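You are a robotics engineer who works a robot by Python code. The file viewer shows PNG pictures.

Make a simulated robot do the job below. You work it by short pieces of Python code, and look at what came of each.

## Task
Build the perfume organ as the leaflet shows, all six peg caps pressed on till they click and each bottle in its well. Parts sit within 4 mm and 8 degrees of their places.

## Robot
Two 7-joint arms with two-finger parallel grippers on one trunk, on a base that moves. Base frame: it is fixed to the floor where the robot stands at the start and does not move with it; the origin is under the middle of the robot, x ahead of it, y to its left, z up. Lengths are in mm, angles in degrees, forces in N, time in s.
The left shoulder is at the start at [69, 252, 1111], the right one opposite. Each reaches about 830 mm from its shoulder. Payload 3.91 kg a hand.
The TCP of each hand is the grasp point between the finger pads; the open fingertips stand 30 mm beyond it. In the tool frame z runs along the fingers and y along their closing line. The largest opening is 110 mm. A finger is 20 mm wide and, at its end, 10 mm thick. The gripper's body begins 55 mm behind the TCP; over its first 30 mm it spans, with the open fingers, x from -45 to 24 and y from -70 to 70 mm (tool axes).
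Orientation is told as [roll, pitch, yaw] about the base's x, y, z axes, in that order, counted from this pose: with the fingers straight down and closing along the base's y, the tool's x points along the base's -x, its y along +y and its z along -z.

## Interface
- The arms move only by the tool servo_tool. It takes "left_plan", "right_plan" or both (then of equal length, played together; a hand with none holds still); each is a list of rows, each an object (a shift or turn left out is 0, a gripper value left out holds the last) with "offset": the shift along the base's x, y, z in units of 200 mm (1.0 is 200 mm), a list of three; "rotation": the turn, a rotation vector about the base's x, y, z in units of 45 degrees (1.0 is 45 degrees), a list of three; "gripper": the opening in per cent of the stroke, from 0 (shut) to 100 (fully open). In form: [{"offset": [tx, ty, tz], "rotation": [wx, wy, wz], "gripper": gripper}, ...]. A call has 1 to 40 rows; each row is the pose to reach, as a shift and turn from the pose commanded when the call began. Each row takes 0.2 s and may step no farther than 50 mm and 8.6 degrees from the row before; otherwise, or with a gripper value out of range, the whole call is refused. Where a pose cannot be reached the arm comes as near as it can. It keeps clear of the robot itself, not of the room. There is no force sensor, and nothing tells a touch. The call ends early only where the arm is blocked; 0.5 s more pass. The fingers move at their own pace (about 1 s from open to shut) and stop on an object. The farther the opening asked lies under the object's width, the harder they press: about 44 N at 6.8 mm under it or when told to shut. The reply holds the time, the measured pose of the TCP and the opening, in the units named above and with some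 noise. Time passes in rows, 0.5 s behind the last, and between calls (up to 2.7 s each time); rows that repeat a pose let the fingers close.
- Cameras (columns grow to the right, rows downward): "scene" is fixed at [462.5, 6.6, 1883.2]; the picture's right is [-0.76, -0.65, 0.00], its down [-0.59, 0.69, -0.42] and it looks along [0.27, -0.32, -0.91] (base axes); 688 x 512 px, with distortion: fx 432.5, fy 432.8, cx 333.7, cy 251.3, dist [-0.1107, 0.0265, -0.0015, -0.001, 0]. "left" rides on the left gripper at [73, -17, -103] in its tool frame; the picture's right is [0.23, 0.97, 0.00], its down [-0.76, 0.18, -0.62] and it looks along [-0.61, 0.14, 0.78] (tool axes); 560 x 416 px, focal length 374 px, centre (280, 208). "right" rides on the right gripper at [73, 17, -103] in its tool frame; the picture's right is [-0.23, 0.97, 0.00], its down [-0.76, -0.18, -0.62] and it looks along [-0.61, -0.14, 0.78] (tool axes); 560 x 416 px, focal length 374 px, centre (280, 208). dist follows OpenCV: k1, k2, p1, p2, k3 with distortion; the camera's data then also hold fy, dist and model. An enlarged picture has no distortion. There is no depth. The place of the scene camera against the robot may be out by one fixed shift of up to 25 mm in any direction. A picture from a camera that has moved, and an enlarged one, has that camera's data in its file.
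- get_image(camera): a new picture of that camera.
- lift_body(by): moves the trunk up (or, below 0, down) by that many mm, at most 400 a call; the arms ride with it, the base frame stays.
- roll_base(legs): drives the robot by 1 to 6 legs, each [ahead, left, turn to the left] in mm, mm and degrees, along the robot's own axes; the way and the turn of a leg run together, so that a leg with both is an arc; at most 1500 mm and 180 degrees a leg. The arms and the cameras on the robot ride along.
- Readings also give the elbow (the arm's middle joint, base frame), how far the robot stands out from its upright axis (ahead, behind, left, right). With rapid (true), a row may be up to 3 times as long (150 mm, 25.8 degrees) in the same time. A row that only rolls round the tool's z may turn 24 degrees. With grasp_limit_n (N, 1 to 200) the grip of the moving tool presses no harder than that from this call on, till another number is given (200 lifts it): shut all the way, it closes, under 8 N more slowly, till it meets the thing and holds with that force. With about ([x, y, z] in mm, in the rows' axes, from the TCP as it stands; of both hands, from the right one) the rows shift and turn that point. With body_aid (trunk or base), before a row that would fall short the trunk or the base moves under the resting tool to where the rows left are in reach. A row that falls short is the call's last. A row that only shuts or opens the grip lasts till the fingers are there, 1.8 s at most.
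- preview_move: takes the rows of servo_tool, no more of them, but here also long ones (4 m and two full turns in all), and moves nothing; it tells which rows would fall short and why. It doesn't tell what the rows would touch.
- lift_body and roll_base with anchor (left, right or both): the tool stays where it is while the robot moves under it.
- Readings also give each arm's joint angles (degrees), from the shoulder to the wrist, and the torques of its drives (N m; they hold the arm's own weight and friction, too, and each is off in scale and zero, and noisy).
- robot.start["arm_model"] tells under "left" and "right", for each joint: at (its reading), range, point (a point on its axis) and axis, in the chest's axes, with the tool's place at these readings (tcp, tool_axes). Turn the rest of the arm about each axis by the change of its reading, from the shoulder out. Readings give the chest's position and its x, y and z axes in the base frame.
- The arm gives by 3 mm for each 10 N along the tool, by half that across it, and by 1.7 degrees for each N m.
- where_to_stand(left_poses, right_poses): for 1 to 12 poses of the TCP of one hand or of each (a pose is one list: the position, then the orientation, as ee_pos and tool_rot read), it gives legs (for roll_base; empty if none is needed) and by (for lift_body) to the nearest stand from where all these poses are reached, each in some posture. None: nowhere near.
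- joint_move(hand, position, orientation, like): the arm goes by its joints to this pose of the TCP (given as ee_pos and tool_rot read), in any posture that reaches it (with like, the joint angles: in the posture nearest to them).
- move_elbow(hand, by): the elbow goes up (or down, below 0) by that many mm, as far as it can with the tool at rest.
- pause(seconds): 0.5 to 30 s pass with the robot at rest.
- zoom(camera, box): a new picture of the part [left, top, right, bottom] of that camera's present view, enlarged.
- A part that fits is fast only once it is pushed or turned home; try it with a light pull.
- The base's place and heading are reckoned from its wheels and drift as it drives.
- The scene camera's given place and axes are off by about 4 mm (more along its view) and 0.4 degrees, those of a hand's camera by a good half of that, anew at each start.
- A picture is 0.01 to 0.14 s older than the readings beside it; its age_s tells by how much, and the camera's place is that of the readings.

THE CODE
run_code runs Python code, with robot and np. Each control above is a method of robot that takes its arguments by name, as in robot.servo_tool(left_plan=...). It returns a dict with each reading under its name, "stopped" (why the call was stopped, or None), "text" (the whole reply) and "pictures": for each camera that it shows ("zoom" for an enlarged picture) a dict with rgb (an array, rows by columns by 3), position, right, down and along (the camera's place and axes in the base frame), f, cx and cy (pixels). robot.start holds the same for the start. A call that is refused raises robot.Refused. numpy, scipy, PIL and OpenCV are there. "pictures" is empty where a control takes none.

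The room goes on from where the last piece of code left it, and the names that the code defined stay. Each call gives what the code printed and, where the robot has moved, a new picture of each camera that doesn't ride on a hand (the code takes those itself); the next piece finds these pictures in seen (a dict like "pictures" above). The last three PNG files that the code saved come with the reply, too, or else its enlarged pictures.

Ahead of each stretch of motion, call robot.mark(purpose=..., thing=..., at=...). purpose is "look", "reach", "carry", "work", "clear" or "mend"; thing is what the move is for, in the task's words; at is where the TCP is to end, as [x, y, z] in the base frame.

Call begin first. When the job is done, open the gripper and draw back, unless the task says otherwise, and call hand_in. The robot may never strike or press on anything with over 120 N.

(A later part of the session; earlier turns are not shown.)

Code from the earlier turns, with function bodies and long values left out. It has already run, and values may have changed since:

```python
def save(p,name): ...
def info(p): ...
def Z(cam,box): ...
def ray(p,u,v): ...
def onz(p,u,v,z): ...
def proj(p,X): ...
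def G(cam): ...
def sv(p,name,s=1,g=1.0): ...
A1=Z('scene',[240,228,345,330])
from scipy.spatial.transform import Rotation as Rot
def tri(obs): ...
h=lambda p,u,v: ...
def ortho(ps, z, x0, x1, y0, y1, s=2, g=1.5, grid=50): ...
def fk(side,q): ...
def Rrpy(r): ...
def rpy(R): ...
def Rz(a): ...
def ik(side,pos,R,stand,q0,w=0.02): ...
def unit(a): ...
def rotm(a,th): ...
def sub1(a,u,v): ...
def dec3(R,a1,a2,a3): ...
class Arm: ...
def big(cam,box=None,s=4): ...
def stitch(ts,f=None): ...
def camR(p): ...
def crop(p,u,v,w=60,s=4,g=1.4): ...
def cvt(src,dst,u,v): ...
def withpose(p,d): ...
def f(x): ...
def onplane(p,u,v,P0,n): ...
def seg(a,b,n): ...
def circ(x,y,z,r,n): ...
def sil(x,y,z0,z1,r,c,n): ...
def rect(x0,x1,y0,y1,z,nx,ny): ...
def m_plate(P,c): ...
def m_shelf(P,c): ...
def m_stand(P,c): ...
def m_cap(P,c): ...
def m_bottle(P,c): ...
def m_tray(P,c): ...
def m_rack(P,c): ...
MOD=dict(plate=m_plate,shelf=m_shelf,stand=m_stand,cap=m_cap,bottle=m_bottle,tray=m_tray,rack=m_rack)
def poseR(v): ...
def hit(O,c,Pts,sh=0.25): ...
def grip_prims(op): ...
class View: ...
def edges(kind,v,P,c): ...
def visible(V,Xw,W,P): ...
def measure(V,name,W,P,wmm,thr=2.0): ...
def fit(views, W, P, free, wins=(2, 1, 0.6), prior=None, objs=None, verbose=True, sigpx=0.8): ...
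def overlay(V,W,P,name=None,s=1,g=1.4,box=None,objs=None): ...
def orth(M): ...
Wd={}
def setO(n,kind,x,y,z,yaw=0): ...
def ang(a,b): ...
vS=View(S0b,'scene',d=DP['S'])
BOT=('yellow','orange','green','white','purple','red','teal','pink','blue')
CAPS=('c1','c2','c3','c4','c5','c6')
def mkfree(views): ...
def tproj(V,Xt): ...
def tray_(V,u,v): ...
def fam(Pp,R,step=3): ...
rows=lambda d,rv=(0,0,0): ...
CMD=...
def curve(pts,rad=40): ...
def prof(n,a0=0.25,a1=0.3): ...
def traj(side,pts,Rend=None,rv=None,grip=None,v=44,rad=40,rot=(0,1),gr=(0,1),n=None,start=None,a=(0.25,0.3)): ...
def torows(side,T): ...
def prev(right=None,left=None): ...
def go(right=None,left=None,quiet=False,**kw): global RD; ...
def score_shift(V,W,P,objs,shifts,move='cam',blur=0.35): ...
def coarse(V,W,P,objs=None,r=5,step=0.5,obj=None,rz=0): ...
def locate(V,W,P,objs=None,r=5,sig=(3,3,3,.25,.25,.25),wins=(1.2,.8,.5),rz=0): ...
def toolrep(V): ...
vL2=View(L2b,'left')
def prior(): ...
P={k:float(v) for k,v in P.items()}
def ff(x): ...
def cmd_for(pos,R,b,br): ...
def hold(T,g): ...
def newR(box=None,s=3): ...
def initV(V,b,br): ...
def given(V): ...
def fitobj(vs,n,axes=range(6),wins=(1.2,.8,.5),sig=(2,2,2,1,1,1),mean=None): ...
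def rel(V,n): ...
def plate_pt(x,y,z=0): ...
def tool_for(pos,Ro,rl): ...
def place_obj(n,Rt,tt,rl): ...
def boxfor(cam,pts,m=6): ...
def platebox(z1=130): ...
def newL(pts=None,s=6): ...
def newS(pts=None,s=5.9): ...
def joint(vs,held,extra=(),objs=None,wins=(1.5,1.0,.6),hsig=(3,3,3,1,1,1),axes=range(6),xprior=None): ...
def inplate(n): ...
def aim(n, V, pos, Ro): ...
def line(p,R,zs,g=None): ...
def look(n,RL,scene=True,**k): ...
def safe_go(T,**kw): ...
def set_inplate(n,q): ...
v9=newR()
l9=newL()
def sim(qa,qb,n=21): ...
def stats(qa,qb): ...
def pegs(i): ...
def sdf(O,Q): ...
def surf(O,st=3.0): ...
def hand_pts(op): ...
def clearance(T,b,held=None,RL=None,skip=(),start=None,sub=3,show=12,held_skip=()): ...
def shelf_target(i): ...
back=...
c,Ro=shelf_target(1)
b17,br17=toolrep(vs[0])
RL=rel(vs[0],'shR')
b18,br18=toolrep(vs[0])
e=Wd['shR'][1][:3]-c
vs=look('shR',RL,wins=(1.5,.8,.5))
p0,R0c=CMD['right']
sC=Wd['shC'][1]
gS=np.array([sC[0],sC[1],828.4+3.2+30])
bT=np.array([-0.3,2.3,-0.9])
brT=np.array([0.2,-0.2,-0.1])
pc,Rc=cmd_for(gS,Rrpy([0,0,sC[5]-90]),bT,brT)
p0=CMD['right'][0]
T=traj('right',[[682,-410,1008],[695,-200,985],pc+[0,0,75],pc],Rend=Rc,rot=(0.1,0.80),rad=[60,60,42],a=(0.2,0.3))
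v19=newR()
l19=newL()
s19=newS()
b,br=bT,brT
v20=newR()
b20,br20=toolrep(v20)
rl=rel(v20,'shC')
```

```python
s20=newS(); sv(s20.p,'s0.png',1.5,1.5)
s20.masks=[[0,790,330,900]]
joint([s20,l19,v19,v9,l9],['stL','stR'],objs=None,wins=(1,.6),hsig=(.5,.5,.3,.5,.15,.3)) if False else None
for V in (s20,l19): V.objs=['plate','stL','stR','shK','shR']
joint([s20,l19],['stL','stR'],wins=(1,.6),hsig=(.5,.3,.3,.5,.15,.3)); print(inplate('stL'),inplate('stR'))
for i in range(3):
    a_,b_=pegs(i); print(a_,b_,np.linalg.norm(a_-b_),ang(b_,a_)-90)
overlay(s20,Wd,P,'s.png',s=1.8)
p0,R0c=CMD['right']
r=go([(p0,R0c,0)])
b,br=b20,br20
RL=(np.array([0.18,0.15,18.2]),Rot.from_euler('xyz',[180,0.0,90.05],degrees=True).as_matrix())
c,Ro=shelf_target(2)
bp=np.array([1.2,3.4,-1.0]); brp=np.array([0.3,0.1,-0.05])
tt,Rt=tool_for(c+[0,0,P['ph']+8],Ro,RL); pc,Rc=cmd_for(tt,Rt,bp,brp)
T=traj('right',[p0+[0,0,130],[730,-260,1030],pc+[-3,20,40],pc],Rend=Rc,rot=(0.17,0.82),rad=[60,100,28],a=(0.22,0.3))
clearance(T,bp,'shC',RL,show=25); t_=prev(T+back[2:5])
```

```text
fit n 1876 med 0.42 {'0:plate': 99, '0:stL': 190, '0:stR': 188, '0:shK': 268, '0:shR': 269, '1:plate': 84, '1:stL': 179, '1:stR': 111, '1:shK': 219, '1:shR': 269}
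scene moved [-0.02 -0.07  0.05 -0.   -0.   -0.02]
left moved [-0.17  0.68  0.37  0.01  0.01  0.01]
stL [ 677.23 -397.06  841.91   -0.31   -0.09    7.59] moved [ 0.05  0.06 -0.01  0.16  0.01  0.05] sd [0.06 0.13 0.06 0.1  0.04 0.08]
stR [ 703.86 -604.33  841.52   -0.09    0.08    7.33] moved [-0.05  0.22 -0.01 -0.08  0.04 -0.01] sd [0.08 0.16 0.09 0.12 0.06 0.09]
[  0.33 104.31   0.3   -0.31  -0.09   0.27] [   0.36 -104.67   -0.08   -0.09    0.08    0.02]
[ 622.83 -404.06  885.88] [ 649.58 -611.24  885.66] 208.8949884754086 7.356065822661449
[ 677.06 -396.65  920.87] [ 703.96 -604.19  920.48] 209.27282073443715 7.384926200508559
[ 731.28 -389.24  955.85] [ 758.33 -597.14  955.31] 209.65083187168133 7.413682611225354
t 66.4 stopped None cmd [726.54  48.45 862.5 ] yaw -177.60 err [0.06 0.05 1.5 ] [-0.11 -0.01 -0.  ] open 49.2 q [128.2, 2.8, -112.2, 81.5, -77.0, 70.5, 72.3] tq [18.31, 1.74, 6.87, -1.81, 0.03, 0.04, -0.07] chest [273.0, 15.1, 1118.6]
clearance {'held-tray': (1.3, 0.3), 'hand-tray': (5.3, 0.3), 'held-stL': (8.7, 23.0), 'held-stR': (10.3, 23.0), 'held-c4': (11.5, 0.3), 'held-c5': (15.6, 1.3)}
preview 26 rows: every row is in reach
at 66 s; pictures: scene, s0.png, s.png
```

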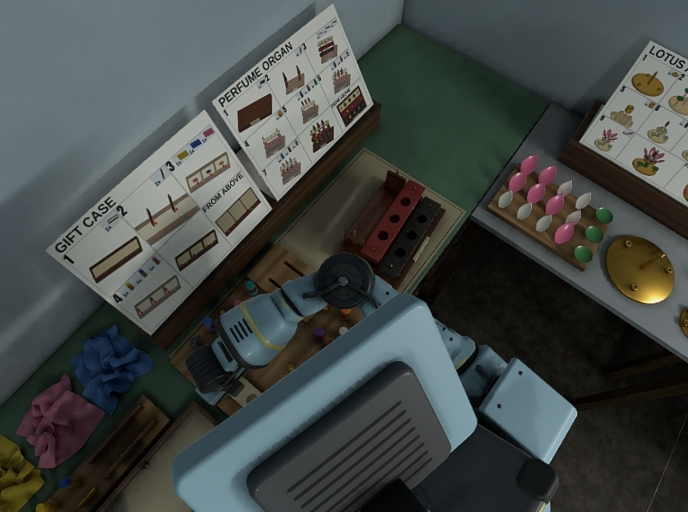

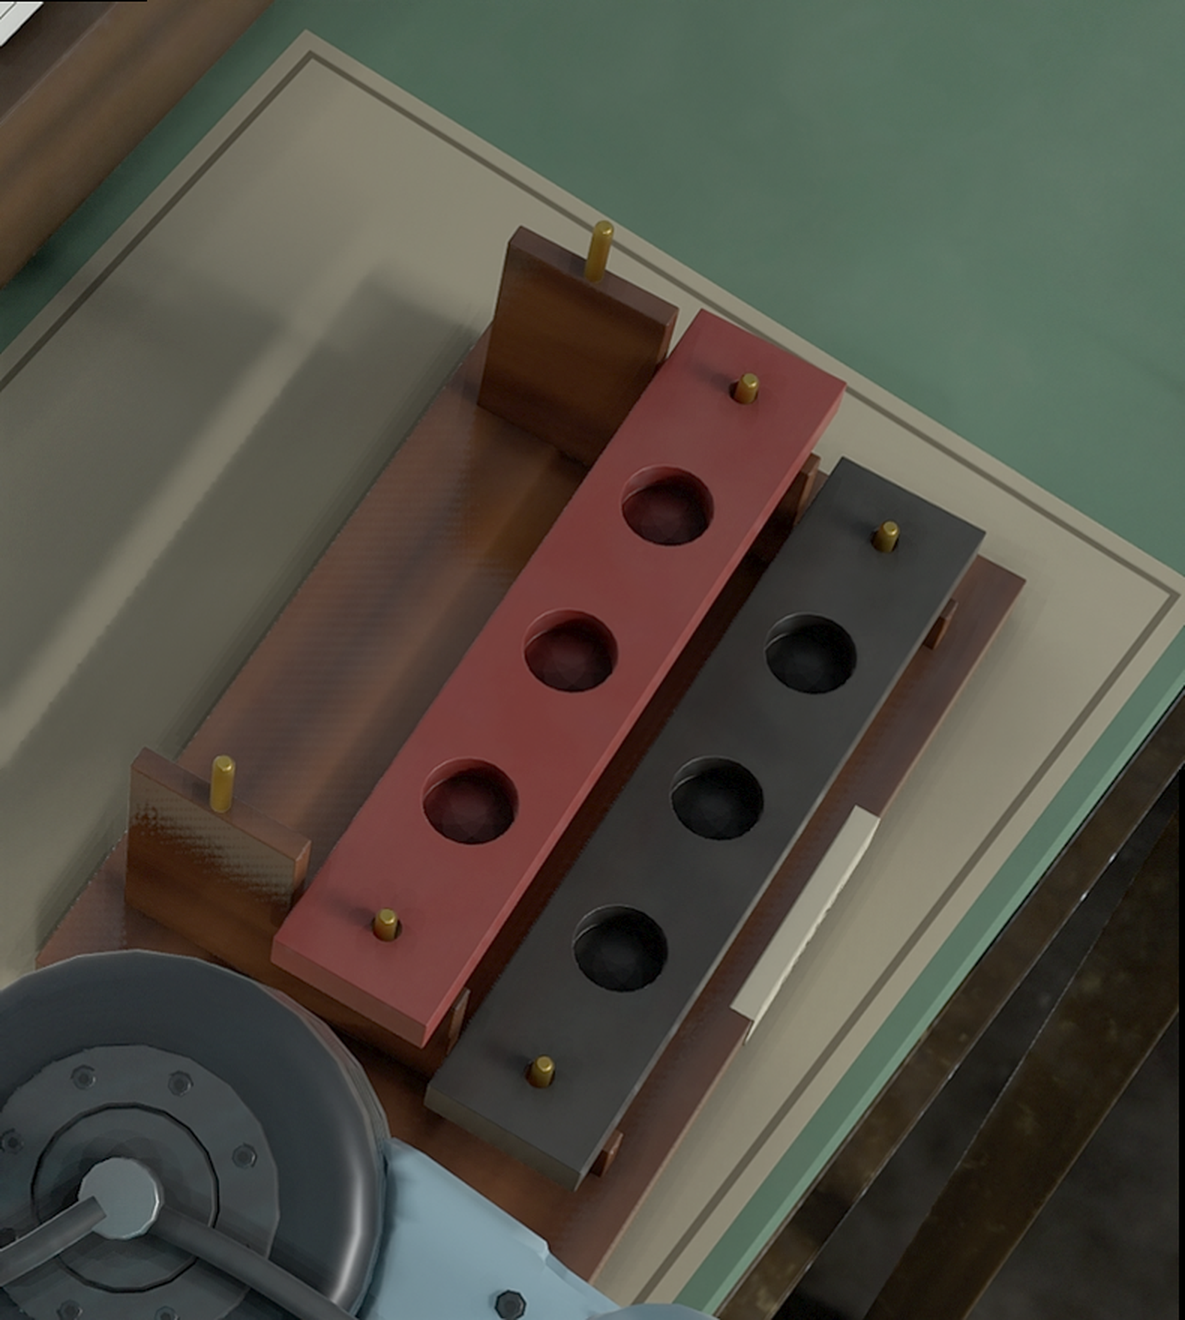

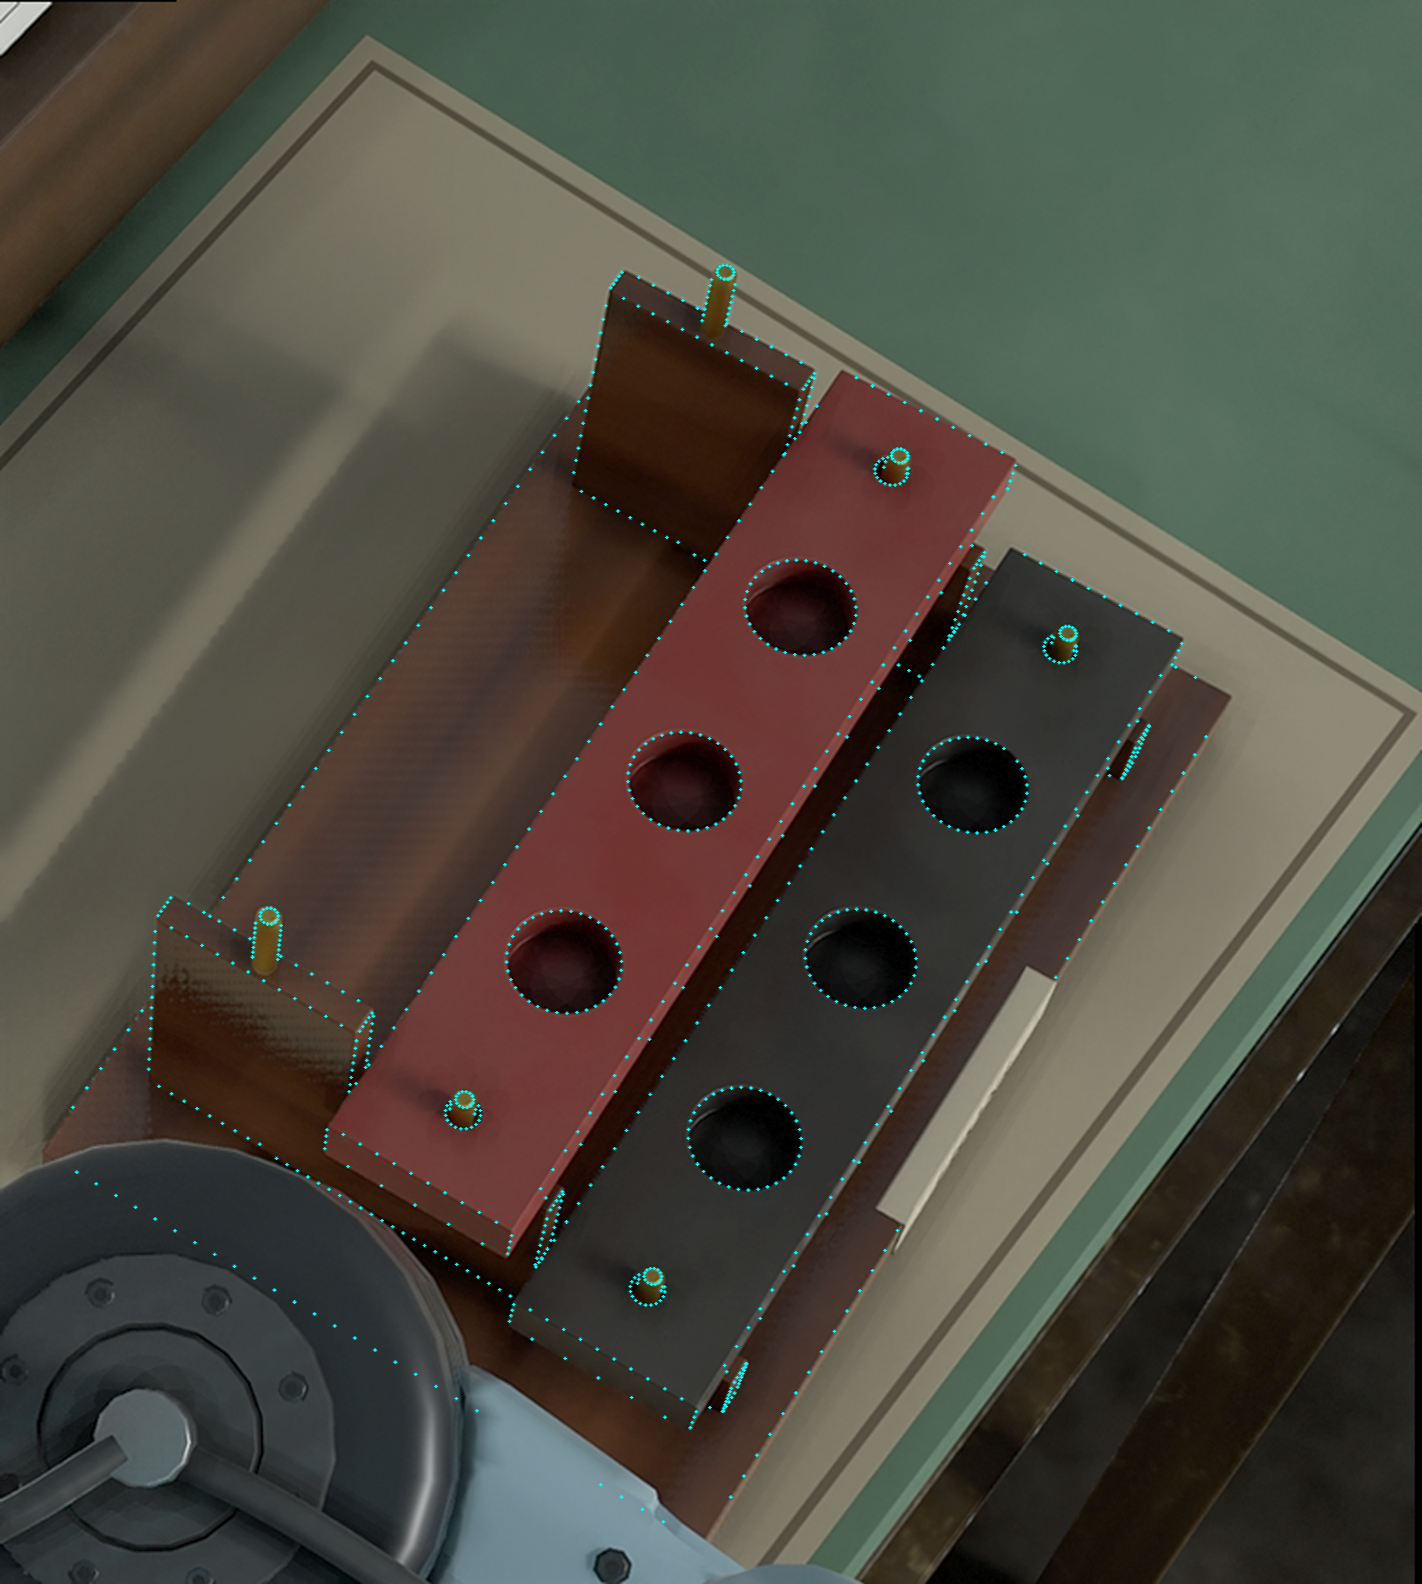

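```python
robot.mark(purpose='carry',thing='cream shelf',at=(pc-[0,0,32]).round().tolist())
r=go(T)
b,br=bp,brp
def platebox(z1=150):
    return [plate_pt(x,y,z) for x in (-97,97) for y in (-142,142) for z in (-5,z1)]
vs=look('shC',RL,wins=(2.5,1.5,.8,.5)); b21,br21=toolrep(vs[0]); print(rel(vs[0],'shC')[0], Wd['shC'][1][:3]-c)
overlay(vs[0],Wd,P,'r.png'); overlay(vs[1],Wd,P,'l.png',s=1.6); overlay(vs[2],Wd,P,'s.png',s=1.4);
```

```text
t 71.3 stopped None cmd [ 743.48 -496.79  998.16] yaw -82.49 err [ 1.12 -1.41  0.04] [ 0.2   0.09 -0.01] open 49.2 q [138.5, 67.6, -103.6, 80.3, -83.6, 95.7, -85.3] tq [14.14, -3.87, 7.98, -0.4, -0.06, -0.09, 0.01] chest [274.2, 14.8, 1119.4]
given-cmd [ 0.32 -1.29  0.27] [ 0.13  0.23 -0.12]
fit n 2906 med 0.44 
right moved [ 0.78 -0.21 -0.8  -0.16  0.05  0.03]
left moved [ 0.28  0.25  0.64  0.03  0.05 -0.02]
scene moved [-0.15 -0.05  0.02 -0.   -0.01 -0.03]
shC [ 745.48 -493.56  978.45    0.12    0.66    7.29] moved [ 0.67 -0.38 -0.52  0.12  0.66 -0.12] sd [0.04 0.06 0.04 0.02 0.14 0.03]
in plate [ 55.74  -0.11 136.84   0.12   0.66  -0.02]
tool in map [ 745.4  -493.88  996.57] [ -0.07  -0.15 -82.51] bias [ 1.92  2.9  -1.59] [ 0.14  0.15 -0.02]
[ 0.35  0.14 18.13] [ 0.67 -0.38 32.04]
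at 71 s; pictures: scene, r.png, l.png, s.png
```

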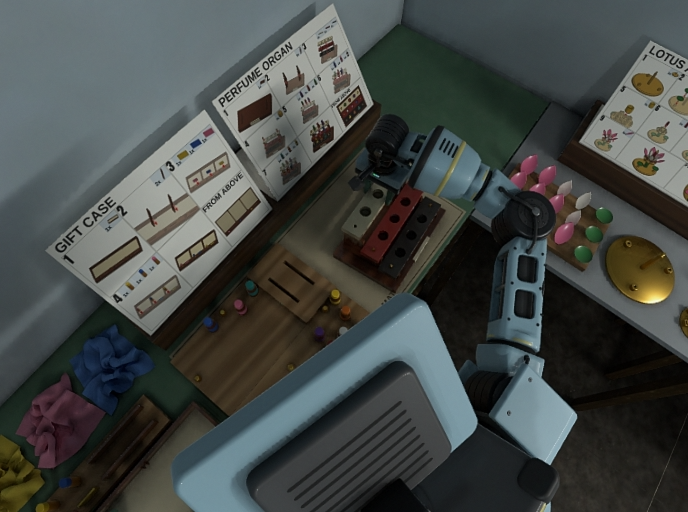

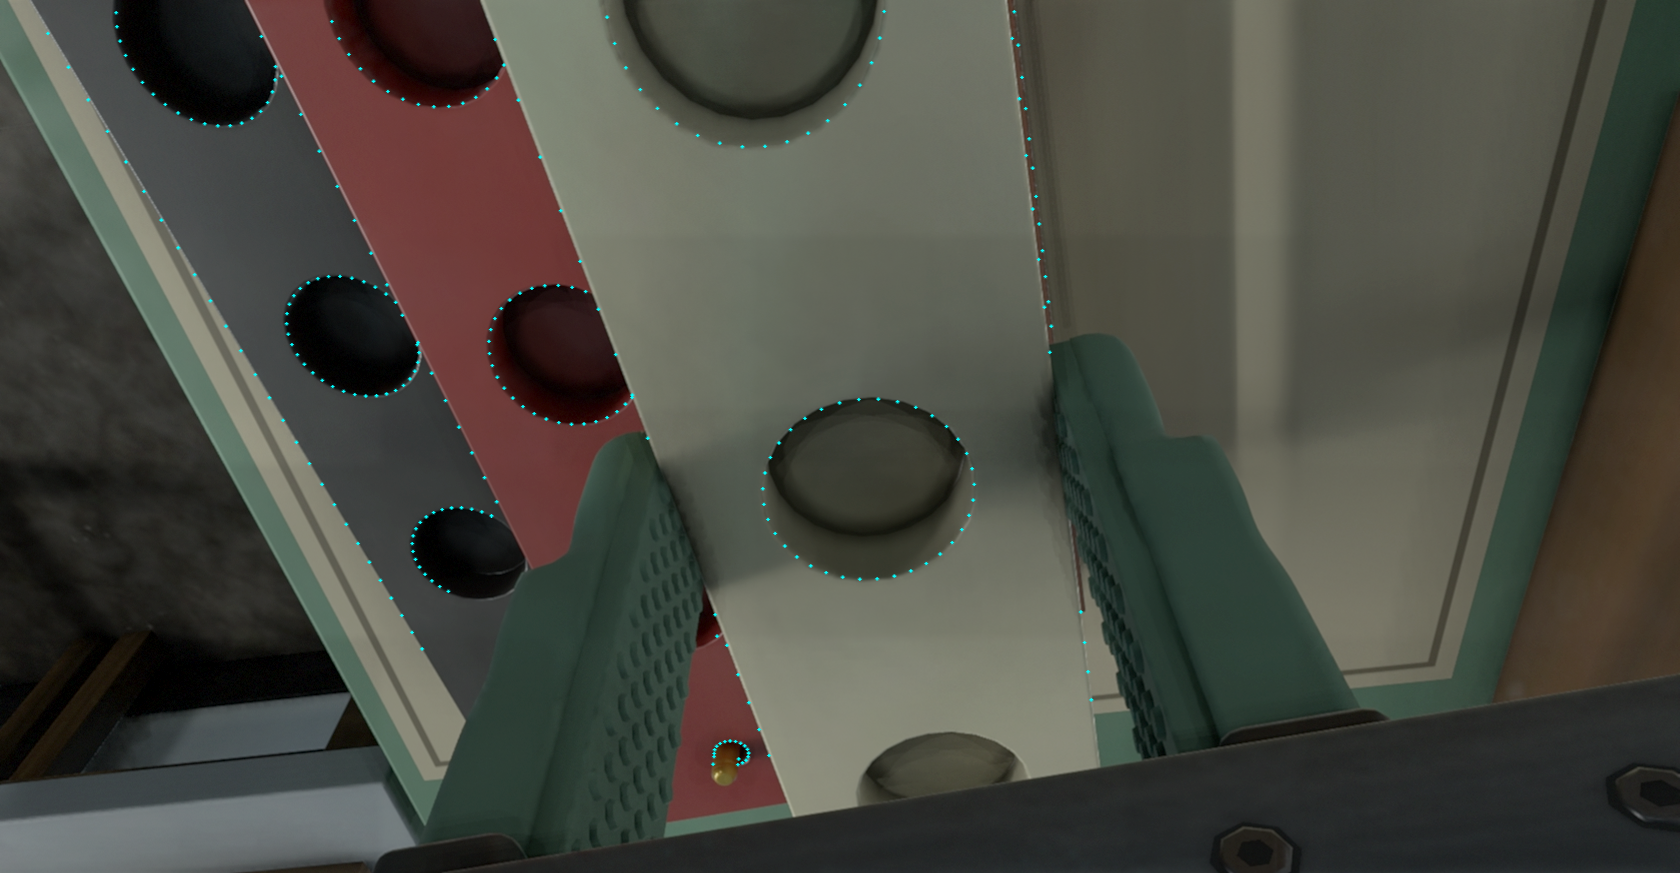

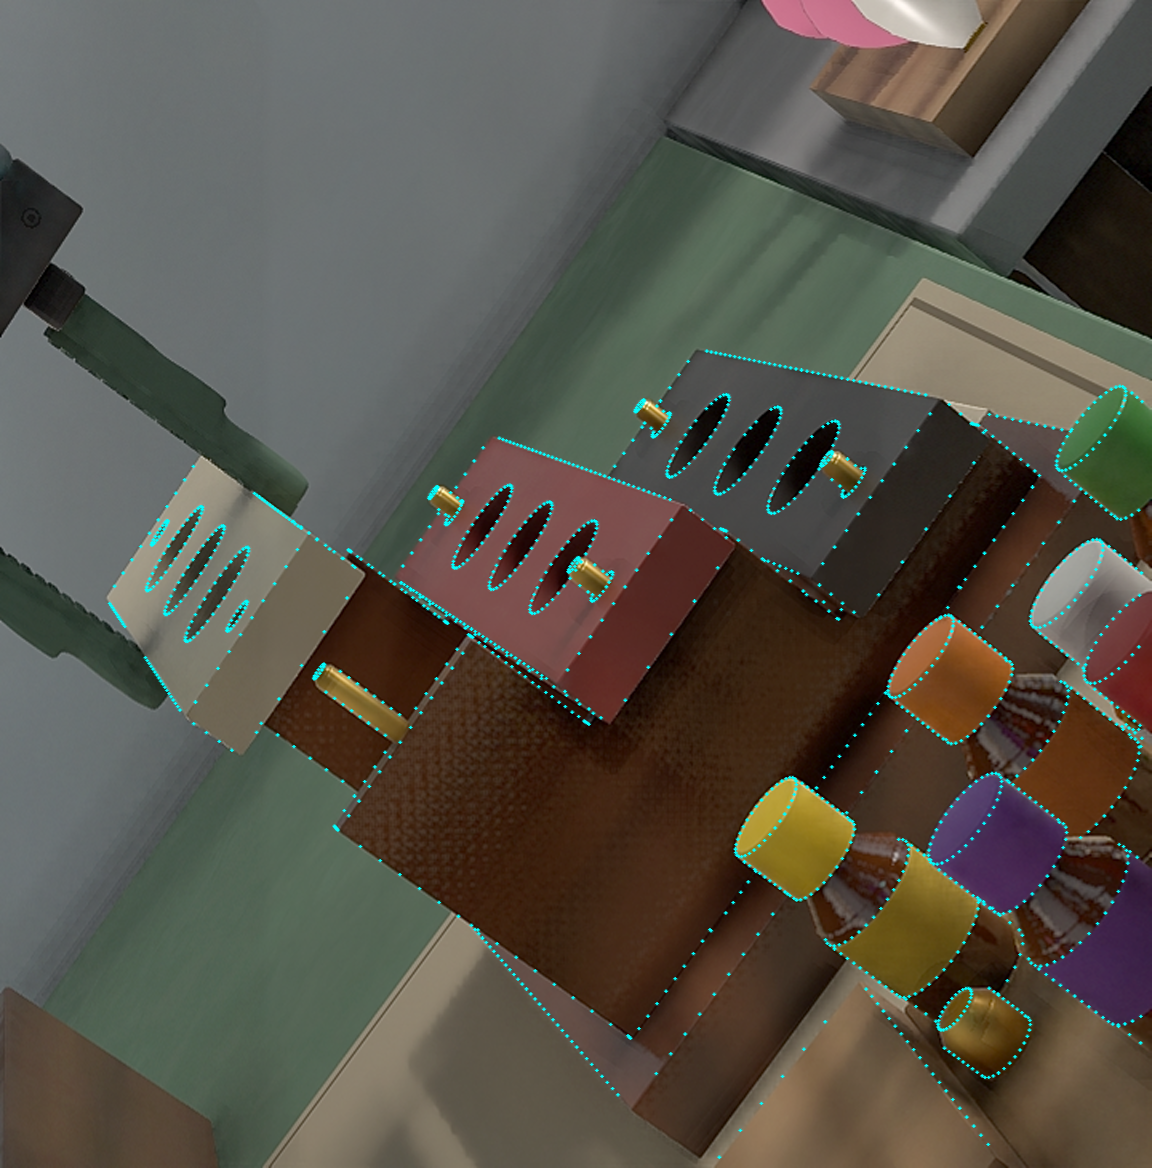

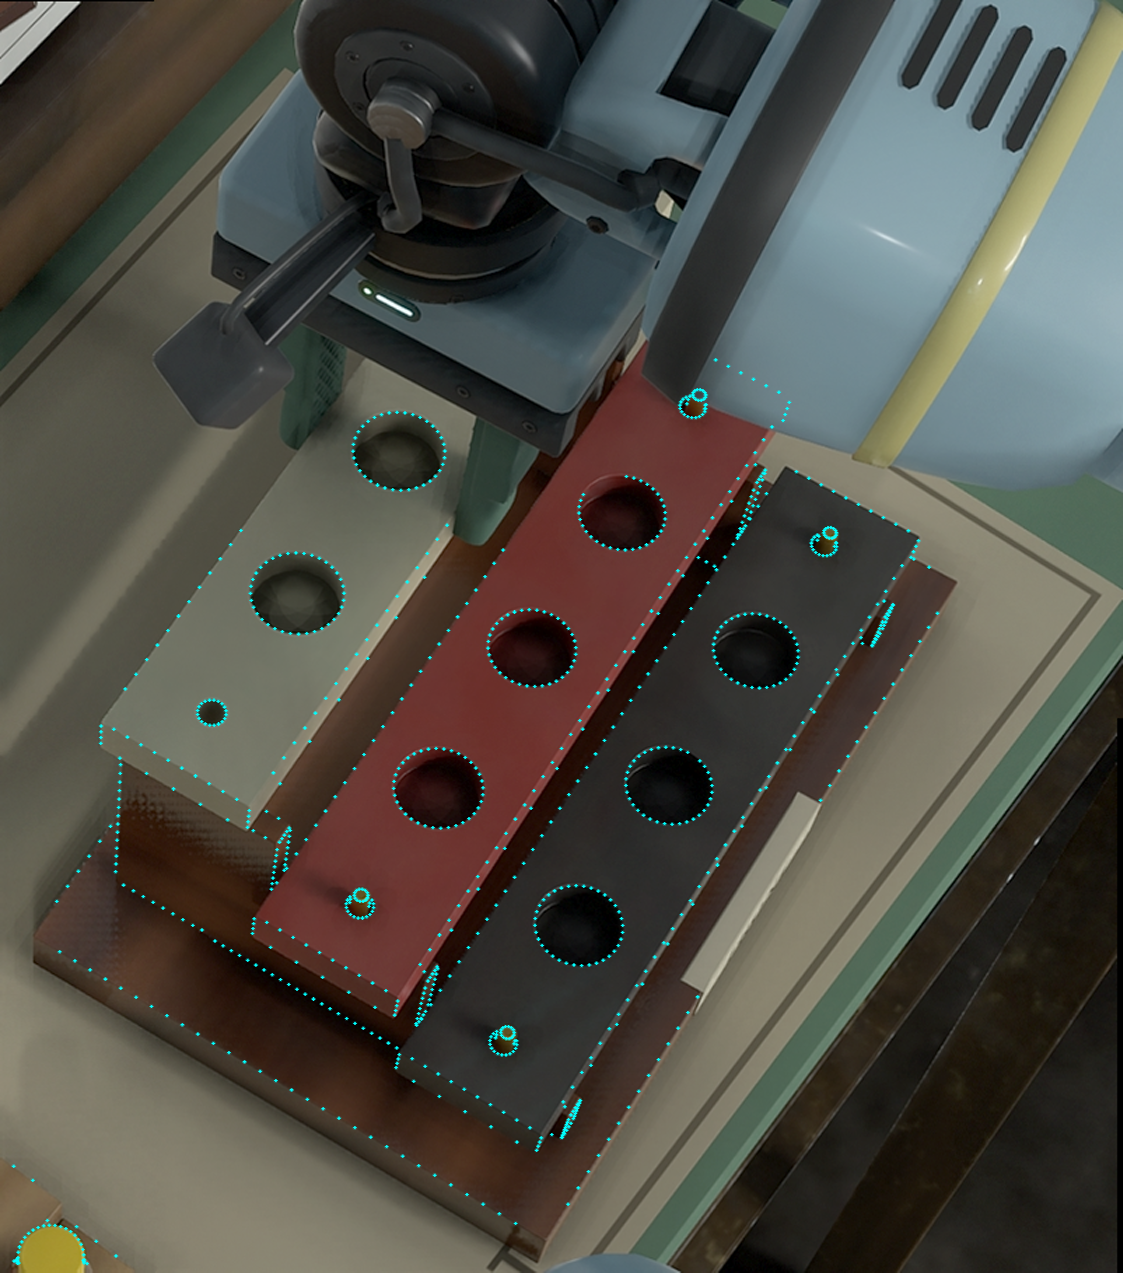

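```python
Wd['shC'][1][4]=0.15
RL=rel(vs[0],'shC'); b,br=b21,br21
pc,Rc=aim('shC',vs[0],c+[0.15,0.05,0],Ro); print(pc-CMD['right'][0])
r=go(line(pc,Rc,[30,27,24,20]))
vs=look('shC',RL,wins=(2,1.2,.8,.5)); b22,br22=toolrep(vs[0]); e=Wd['shC'][1][:3]-c; print(e)
overlay(vs[1],Wd,P,'l.png',s=1.4);
```

```text
[ -0.57   0.46 -32.04]
t 72.6 stopped None cmd [ 742.91 -496.33  986.12] yaw -82.36 err [ 1.29 -0.17  0.08] [-0.16 -0.11 -0.24] open 49.2 q [137.3, 68.2, -103.8, 81.6, -84.4, 94.0, -84.5] tq [13.48, -4.72, 7.89, -0.81, 0.05, -0.05, -0.03] chest [274.1, 14.8, 1119.4]
given-cmd [ 0.24 -0.31 -1.18] [-0.19 -0.03 -0.25]
fit n 2836 med 0.41 
right moved [-0.65  1.12 -0.73 -0.32 -0.35 -0.22]
left moved [ 0.22  0.07  0.46  0.02  0.03 -0.03]
scene moved [-0.07  0.02  0.08 -0.01 -0.   -0.02]
shC [ 744.77 -492.7   966.11   -0.34    0.3     7.28] moved [-0.18  0.44 -0.3  -0.34  0.3  -0.13] sd [0.04 0.06 0.04 0.02 0.14 0.03]
in plate [ 55.15   0.84 124.5   -0.34   0.3   -0.03]
tool in map [ 744.51 -492.87  984.22] [  0.38  -0.63 -82.61] bias [ 1.6   3.46 -1.91] [-0.17 -0.2  -0.25]
[-0.03  0.49 19.7 ]
at 73 s; pictures: scene, l.png
```

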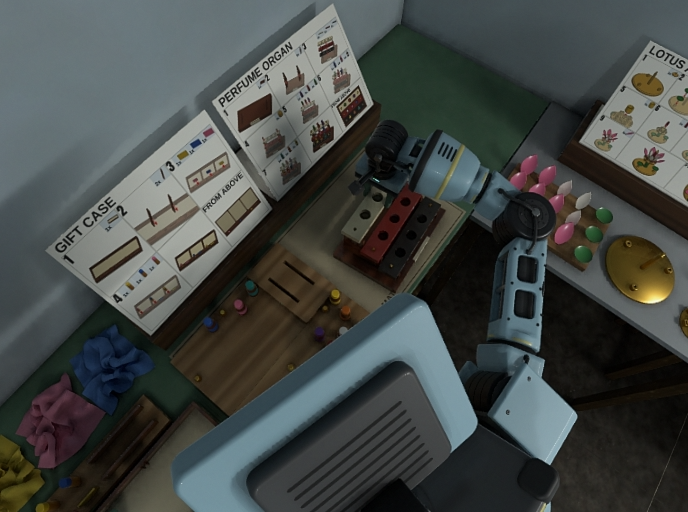

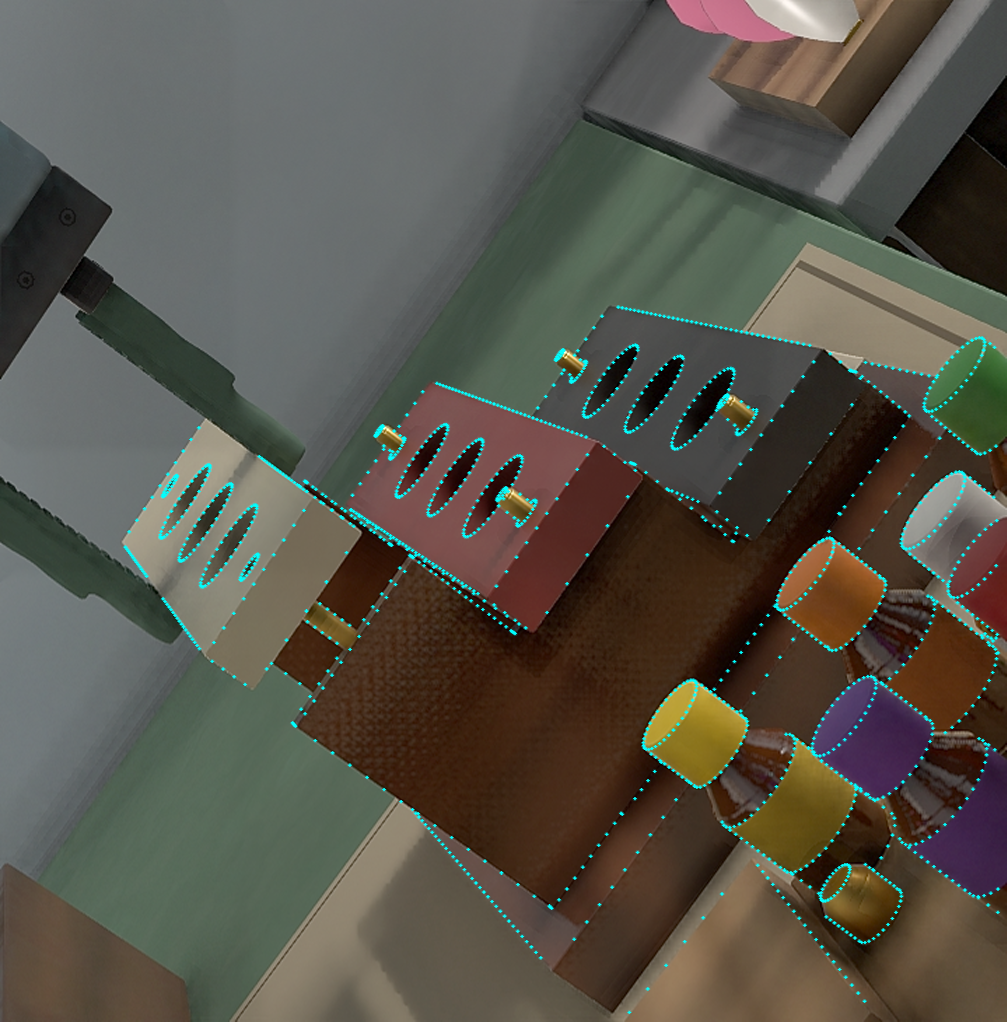

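```python
b,br=b22,br22
pc=CMD['right'][0]-e+[0.2,0.1,0]; Rc=Rot.from_rotvec(np.radians([0.25,0.1,0.1])).as_matrix()@CMD['right'][1]
r=go(line(pc,Rc,[14,7,2,-0.7]))
vs=look('shC',RL,wins=(1.5,.8,.5)); print(Wd['shC'][1][:3]-c)
assert abs(Wd['shC'][1][2]-c[2])<1.2
p0,R0c=CMD['right']
robot.mark(purpose='clear',thing='cream shelf',at=(p0+[0,0,40]).round().tolist())
r=go([(p0+[0,0,0.3],R0c,62),(p0+[0,0,16],R0c,62),(p0+[0,0,42],R0c,62)])
v23=newR(); initV(v23,b,br); l23=newL(); s23=newS()
for V in (l23,s23): V.occ=[(*v23.tool(),v23.op)]
coarse(v23,Wd,P,r=2,rz=1)
joint([v23,l23,s23],['shC'],wins=(1.5,.8,.5),hsig=(1,1,1,.3,.05,.5)); print(inplate('shC')); toolrep(v23)
overlay(v23,Wd,P,'r.png'); overlay(l23,Wd,P,'l.png',s=1.5);
```

```text
t 73.8 stopped None cmd [ 743.14 -496.72  965.72] yaw -82.26 err [1.26 0.52 1.68] [-0.02 -0.06 -0.24] open 49.2 q [135.1, 68.6, -103.9, 82.0, -84.6, 91.6, -84.5] tq [12.45, -2.42, 6.69, -0.17, 0.01, 0.27, -0.06] chest [274.1, 15.0, 1119.4]
given-cmd [-0.15  1.91  0.96] [ 0.14 -0.07 -0.24]
fit n 2768 med 0.45 
right moved [-0.27  0.21  1.5   0.14 -0.07 -0.05]
left moved [-0.12  0.49  0.46  0.01 -0.   -0.01]
scene moved [-0.09 -0.16  0.22 -0.   -0.01 -0.03]
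shC [ 744.79 -492.37  947.12    0.01    0.25    7.3 ] moved [-0.16  0.63  1.43  0.11  0.49  0.01] sd [0.04 0.06 0.05 0.02 0.15 0.03]
in plate [ 55.21   1.17 105.51   0.01   0.25  -0.02]
[-0.02  0.82  0.71]
t 75.1 stopped None cmd [ 743.14 -496.72 1007.72] yaw -82.26 err [ 0.76  0.82 -0.02] [-0.02 -0.06 -0.24] open 62.2 q [141.0, 67.4, -105.3, 80.4, -82.8, 96.1, -85.1] tq [13.08, -4.93, 7.6, -0.86, -0.05, 0.04, -0.05] chest [273.0, 15.6, 1117.5]
fit n 3066 med 0.43 
right moved [ 0.21 -0.76 -0.79  0.12  0.18  0.01]
left moved [ 0.04  0.56  0.48 -0.    0.02 -0.03]
scene moved [-0.04  0.04  0.12 -0.01 -0.   -0.02]
shC [ 744.61 -492.69  947.03    0.03    0.27    7.32] moved [-0.18 -0.33 -0.08  0.02  0.02  0.03] sd [0.03 0.05 0.04 0.02 0.05 0.02]
[ 54.99   0.87 105.43   0.03   0.27   0.01]
tool in map [ 744.77 -492.47 1005.35] [  0.16  -0.22 -82.5 ] bias [ 1.63  4.24 -2.37] [-0.05 -0.02 -0.24]
at 75 s; pictures: scene, r.png, l.png
```

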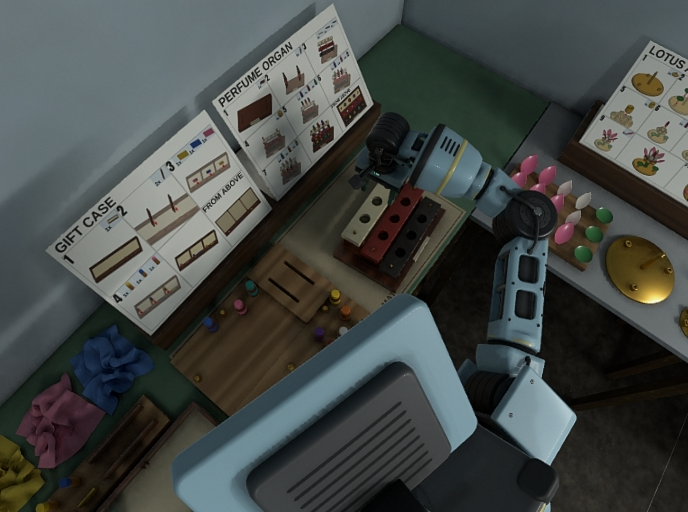

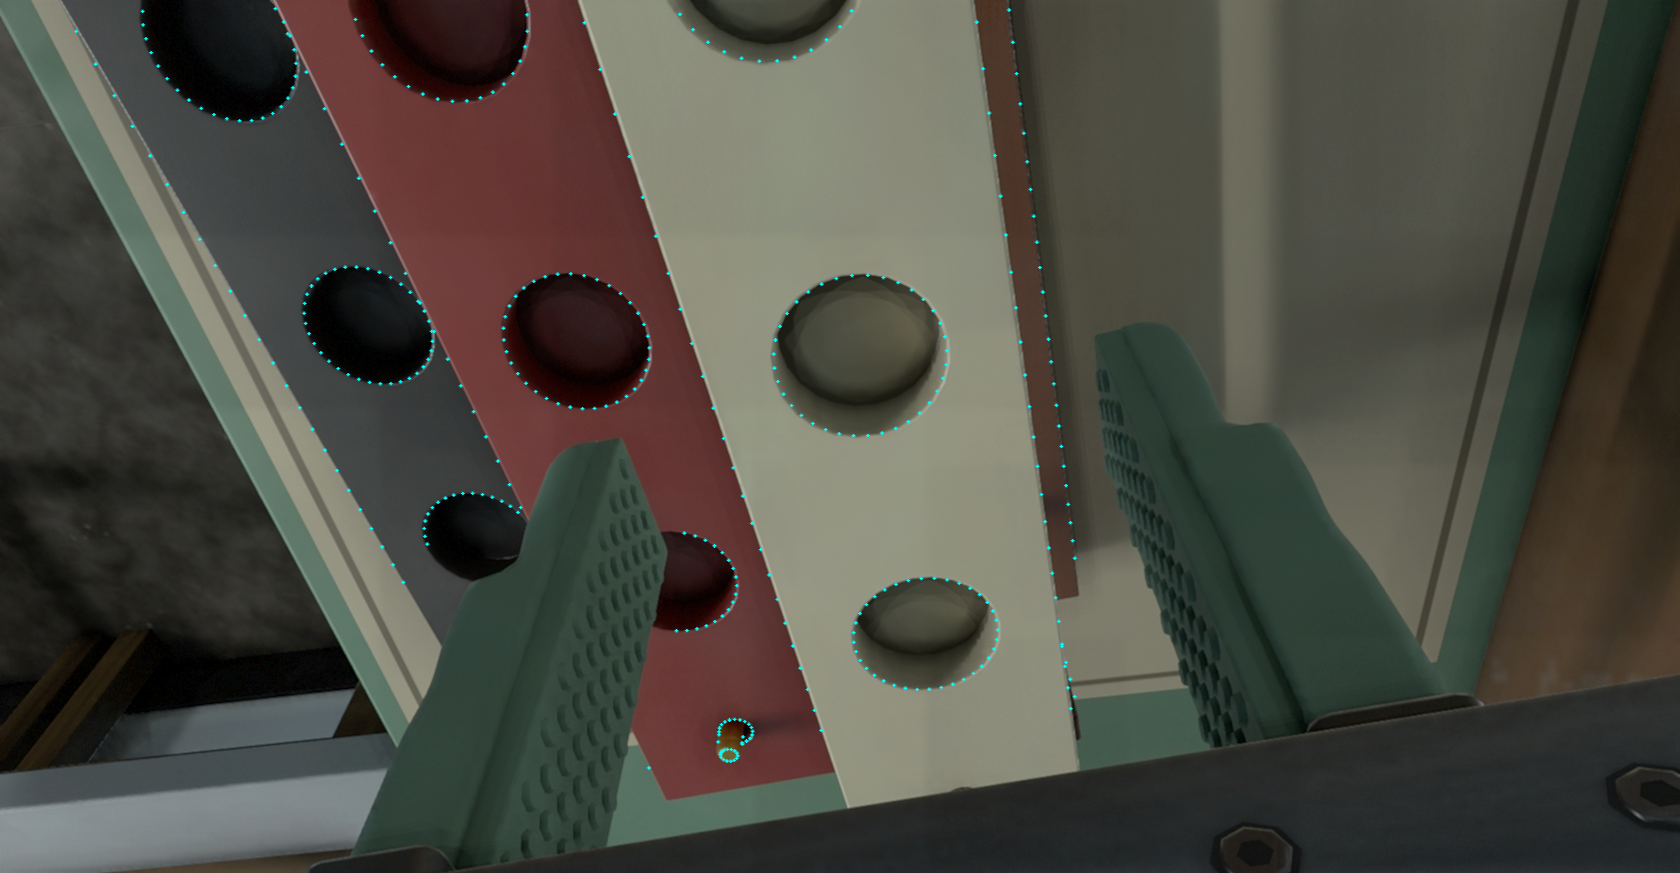

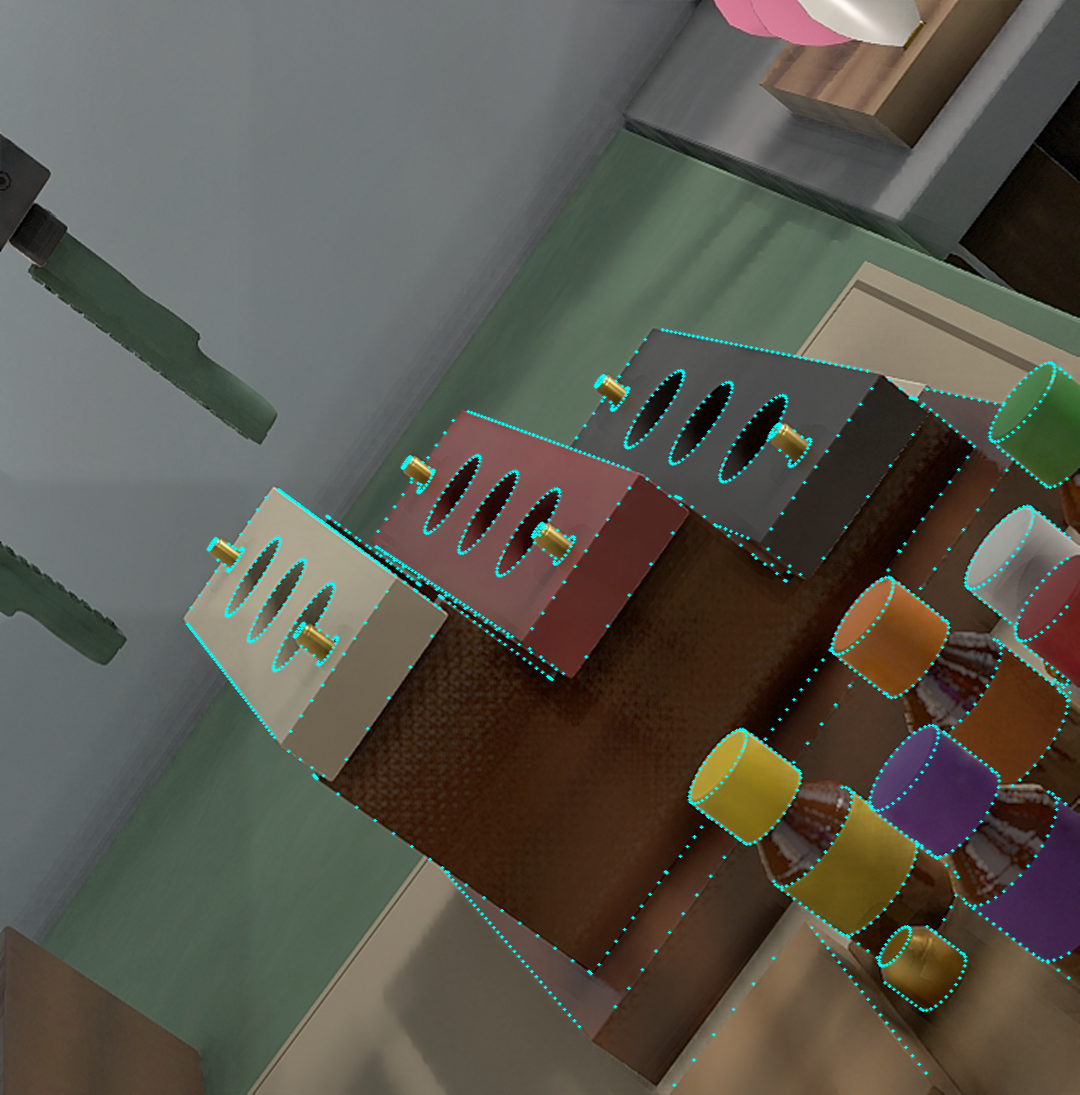

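```python
Sp=vS.pic(); Lp=vL2.pic()
ex=Rz(2.3)[:,0]; ey=Rz(2.3)[:,1]
def tri_line(obs):
    A=[];B=[]
    for p,u,v in obs:
        o,d=ray(p,u,v); n=unit(np.cross(d,ey)); A.append([n@ex,n[2]]); B.append(n@o)
    return np.linalg.lstsq(np.array(A),np.array(B),rcond=None)[0]
A1c=withpose(A1,vS.d); 
sl=big('scene',[130,90,300,345],3); Slp=withpose(sl,vS.d); sv(sl,'s.png',1.3,1.6)
ll=big('left',[90,140,290,260],4); Vl=View(ll,'left'); R_,t_=l23.Rt(); Vl.d[:3]=t_-Vl.t0; Vl.d[3:]=np.degrees(Rot.from_matrix(R_@Vl.R0.T).as_rotvec()); sv(ll,'l.png',1.5,1.5); Llp=Vl.pic()
def best_yaw(n,tipz,op,skip=()):
    v=Wd[n][1]; out=[]
    for yaw in range(-180,11,10):
        Q=hand_pts(op)@Rrpy([0,0,yaw]).T+[v[0],v[1],tipz+30]; d=1e9; who=None
        for m,(k,w) in Wd.items():
            if m==n or m=='tray' or m in skip or np.linalg.norm(w[:2]-v[:2])>220: continue
            e=sdf(MOD[k](P,np.array([0,0,1e3]))[1],(Q-w[:3])@poseR(w)).min()
            if e<d: d,who=e,m
        out.append(f'{yaw}:{d:.0f}')
    print(n,' '.join(out))
for n in CAPS: best_yaw(n,831.5,22)
for n in BOT: best_yaw(n,874.5,30)
```

```text
c1 -180:-3 -170:-4 -160:-4 -150:-5 -140:-5 -130:-5 -120:-5 -110:-5 -100:-5 -90:-5 -80:-5 -70:-5 -60:-5 -50:-5 -40:-5 -30:-5 -20:-5 -10:-3 0:-3 10:-4
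c2 -180:32 -170:31 -160:31 -150:29 -140:31 -130:37 -120:43 -110:48 -100:50 -90:49 -80:42 -70:34 -60:31 -50:32 -40:30 -30:30 -20:32 -10:34 0:35 10:34
c3 -180:2 -170:3 -160:2 -150:1 -140:2 -130:5 -120:9 -110:13 -100:16 -90:14 -80:11 -70:8 -60:7 -50:9 -40:9 -30:5 -20:2 -10:1 0:2 10:3
c4 -180:54 -170:52 -160:54 -150:55 -140:54 -130:49 -120:45 -110:46 -100:53 -90:63 -80:67 -70:71 -60:72 -50:71 -40:67 -30:62 -20:52 -10:46 0:45 10:49
c5 -180:41 -170:44 -160:46 -150:44 -140:42 -130:38 -120:35 -110:33 -100:31 -90:31 -80:32 -70:33 -60:32 -50:31 -40:31 -30:32 -20:34 -10:37 0:41 10:44
c6 -180:41 -170:44 -160:46 -150:44 -140:42 -130:38 -120:35 -110:33 -100:31 -90:31 -80:32 -70:33 -60:32 -50:31 -40:31 -30:32 -20:34 -10:37 0:41 10:44
yellow -180:25 -170:22 -160:17 -150:14 -140:11 -130:10 -120:11 -110:12 -100:11 -90:10 -80:10 -70:13 -60:16 -50:21 -40:24 -30:27 -20:29 -10:27 0:25 10:22
orange -180:15 -170:14 -160:14 -150:14 -140:11 -130:10 -120:11 -110:12 -100:11 -90:10 -80:10 -70:13 -60:16 -50:18 -40:21 -30:24 -20:22 -10:18 0:15 10:14
green -180:16 -170:18 -160:21 -150:25 -140:24 -130:20 -120:18 -110:16 -100:16 -90:18 -80:18 -70:16 -60:16 -50:16 -40:16 -30:17 -20:17 -10:16 0:16 10:18
white -180:6 -170:6 -160:4 -150:5 -140:8 -130:13 -120:14 -110:16 -100:19 -90:22 -80:19 -70:18 -60:16 -50:12 -40:8 -30:5 -20:4 -10:6 0:6 10:6
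purple -180:23 -170:20 -160:17 -150:14 -140:9 -130:6 -120:4 -110:5 -100:6 -90:6 -80:4 -70:4 -60:7 -50:11 -40:15 -30:18 -20:19 -10:21 0:23 10:20
red -180:6 -170:6 -160:4 -150:5 -140:8 -130:6 -120:4 -110:5 -100:6 -90:6 -80:4 -70:4 -60:7 -50:11 -40:8 -30:5 -20:4 -10:6 0:6 10:6
teal -180:17 -170:18 -160:18 -150:17 -140:17 -130:18 -120:21 -110:25 -100:29 -90:32 -80:34 -70:34 -60:31 -50:28 -40:25 -30:21 -20:18 -10:17 0:17 10:18
pink -180:17 -170:18 -160:18 -150:17 -140:17 -130:18 -120:21 -110:25 -100:29 -90:32 -80:34 -70:34 -60:31 -50:28 -40:25 -30:21 -20:18 -10:17 0:17 10:18
blue -180:34 -170:34 -160:34 -150:33 -140:34 -130:35 -120:36 -110:38 -100:40 -90:42 -80:44 -70:42 -60:40 -50:39 -40:36 -30:35 -20:34 -10:33 0:34 10:34
at 75 s; pictures: s.png, l.png
```

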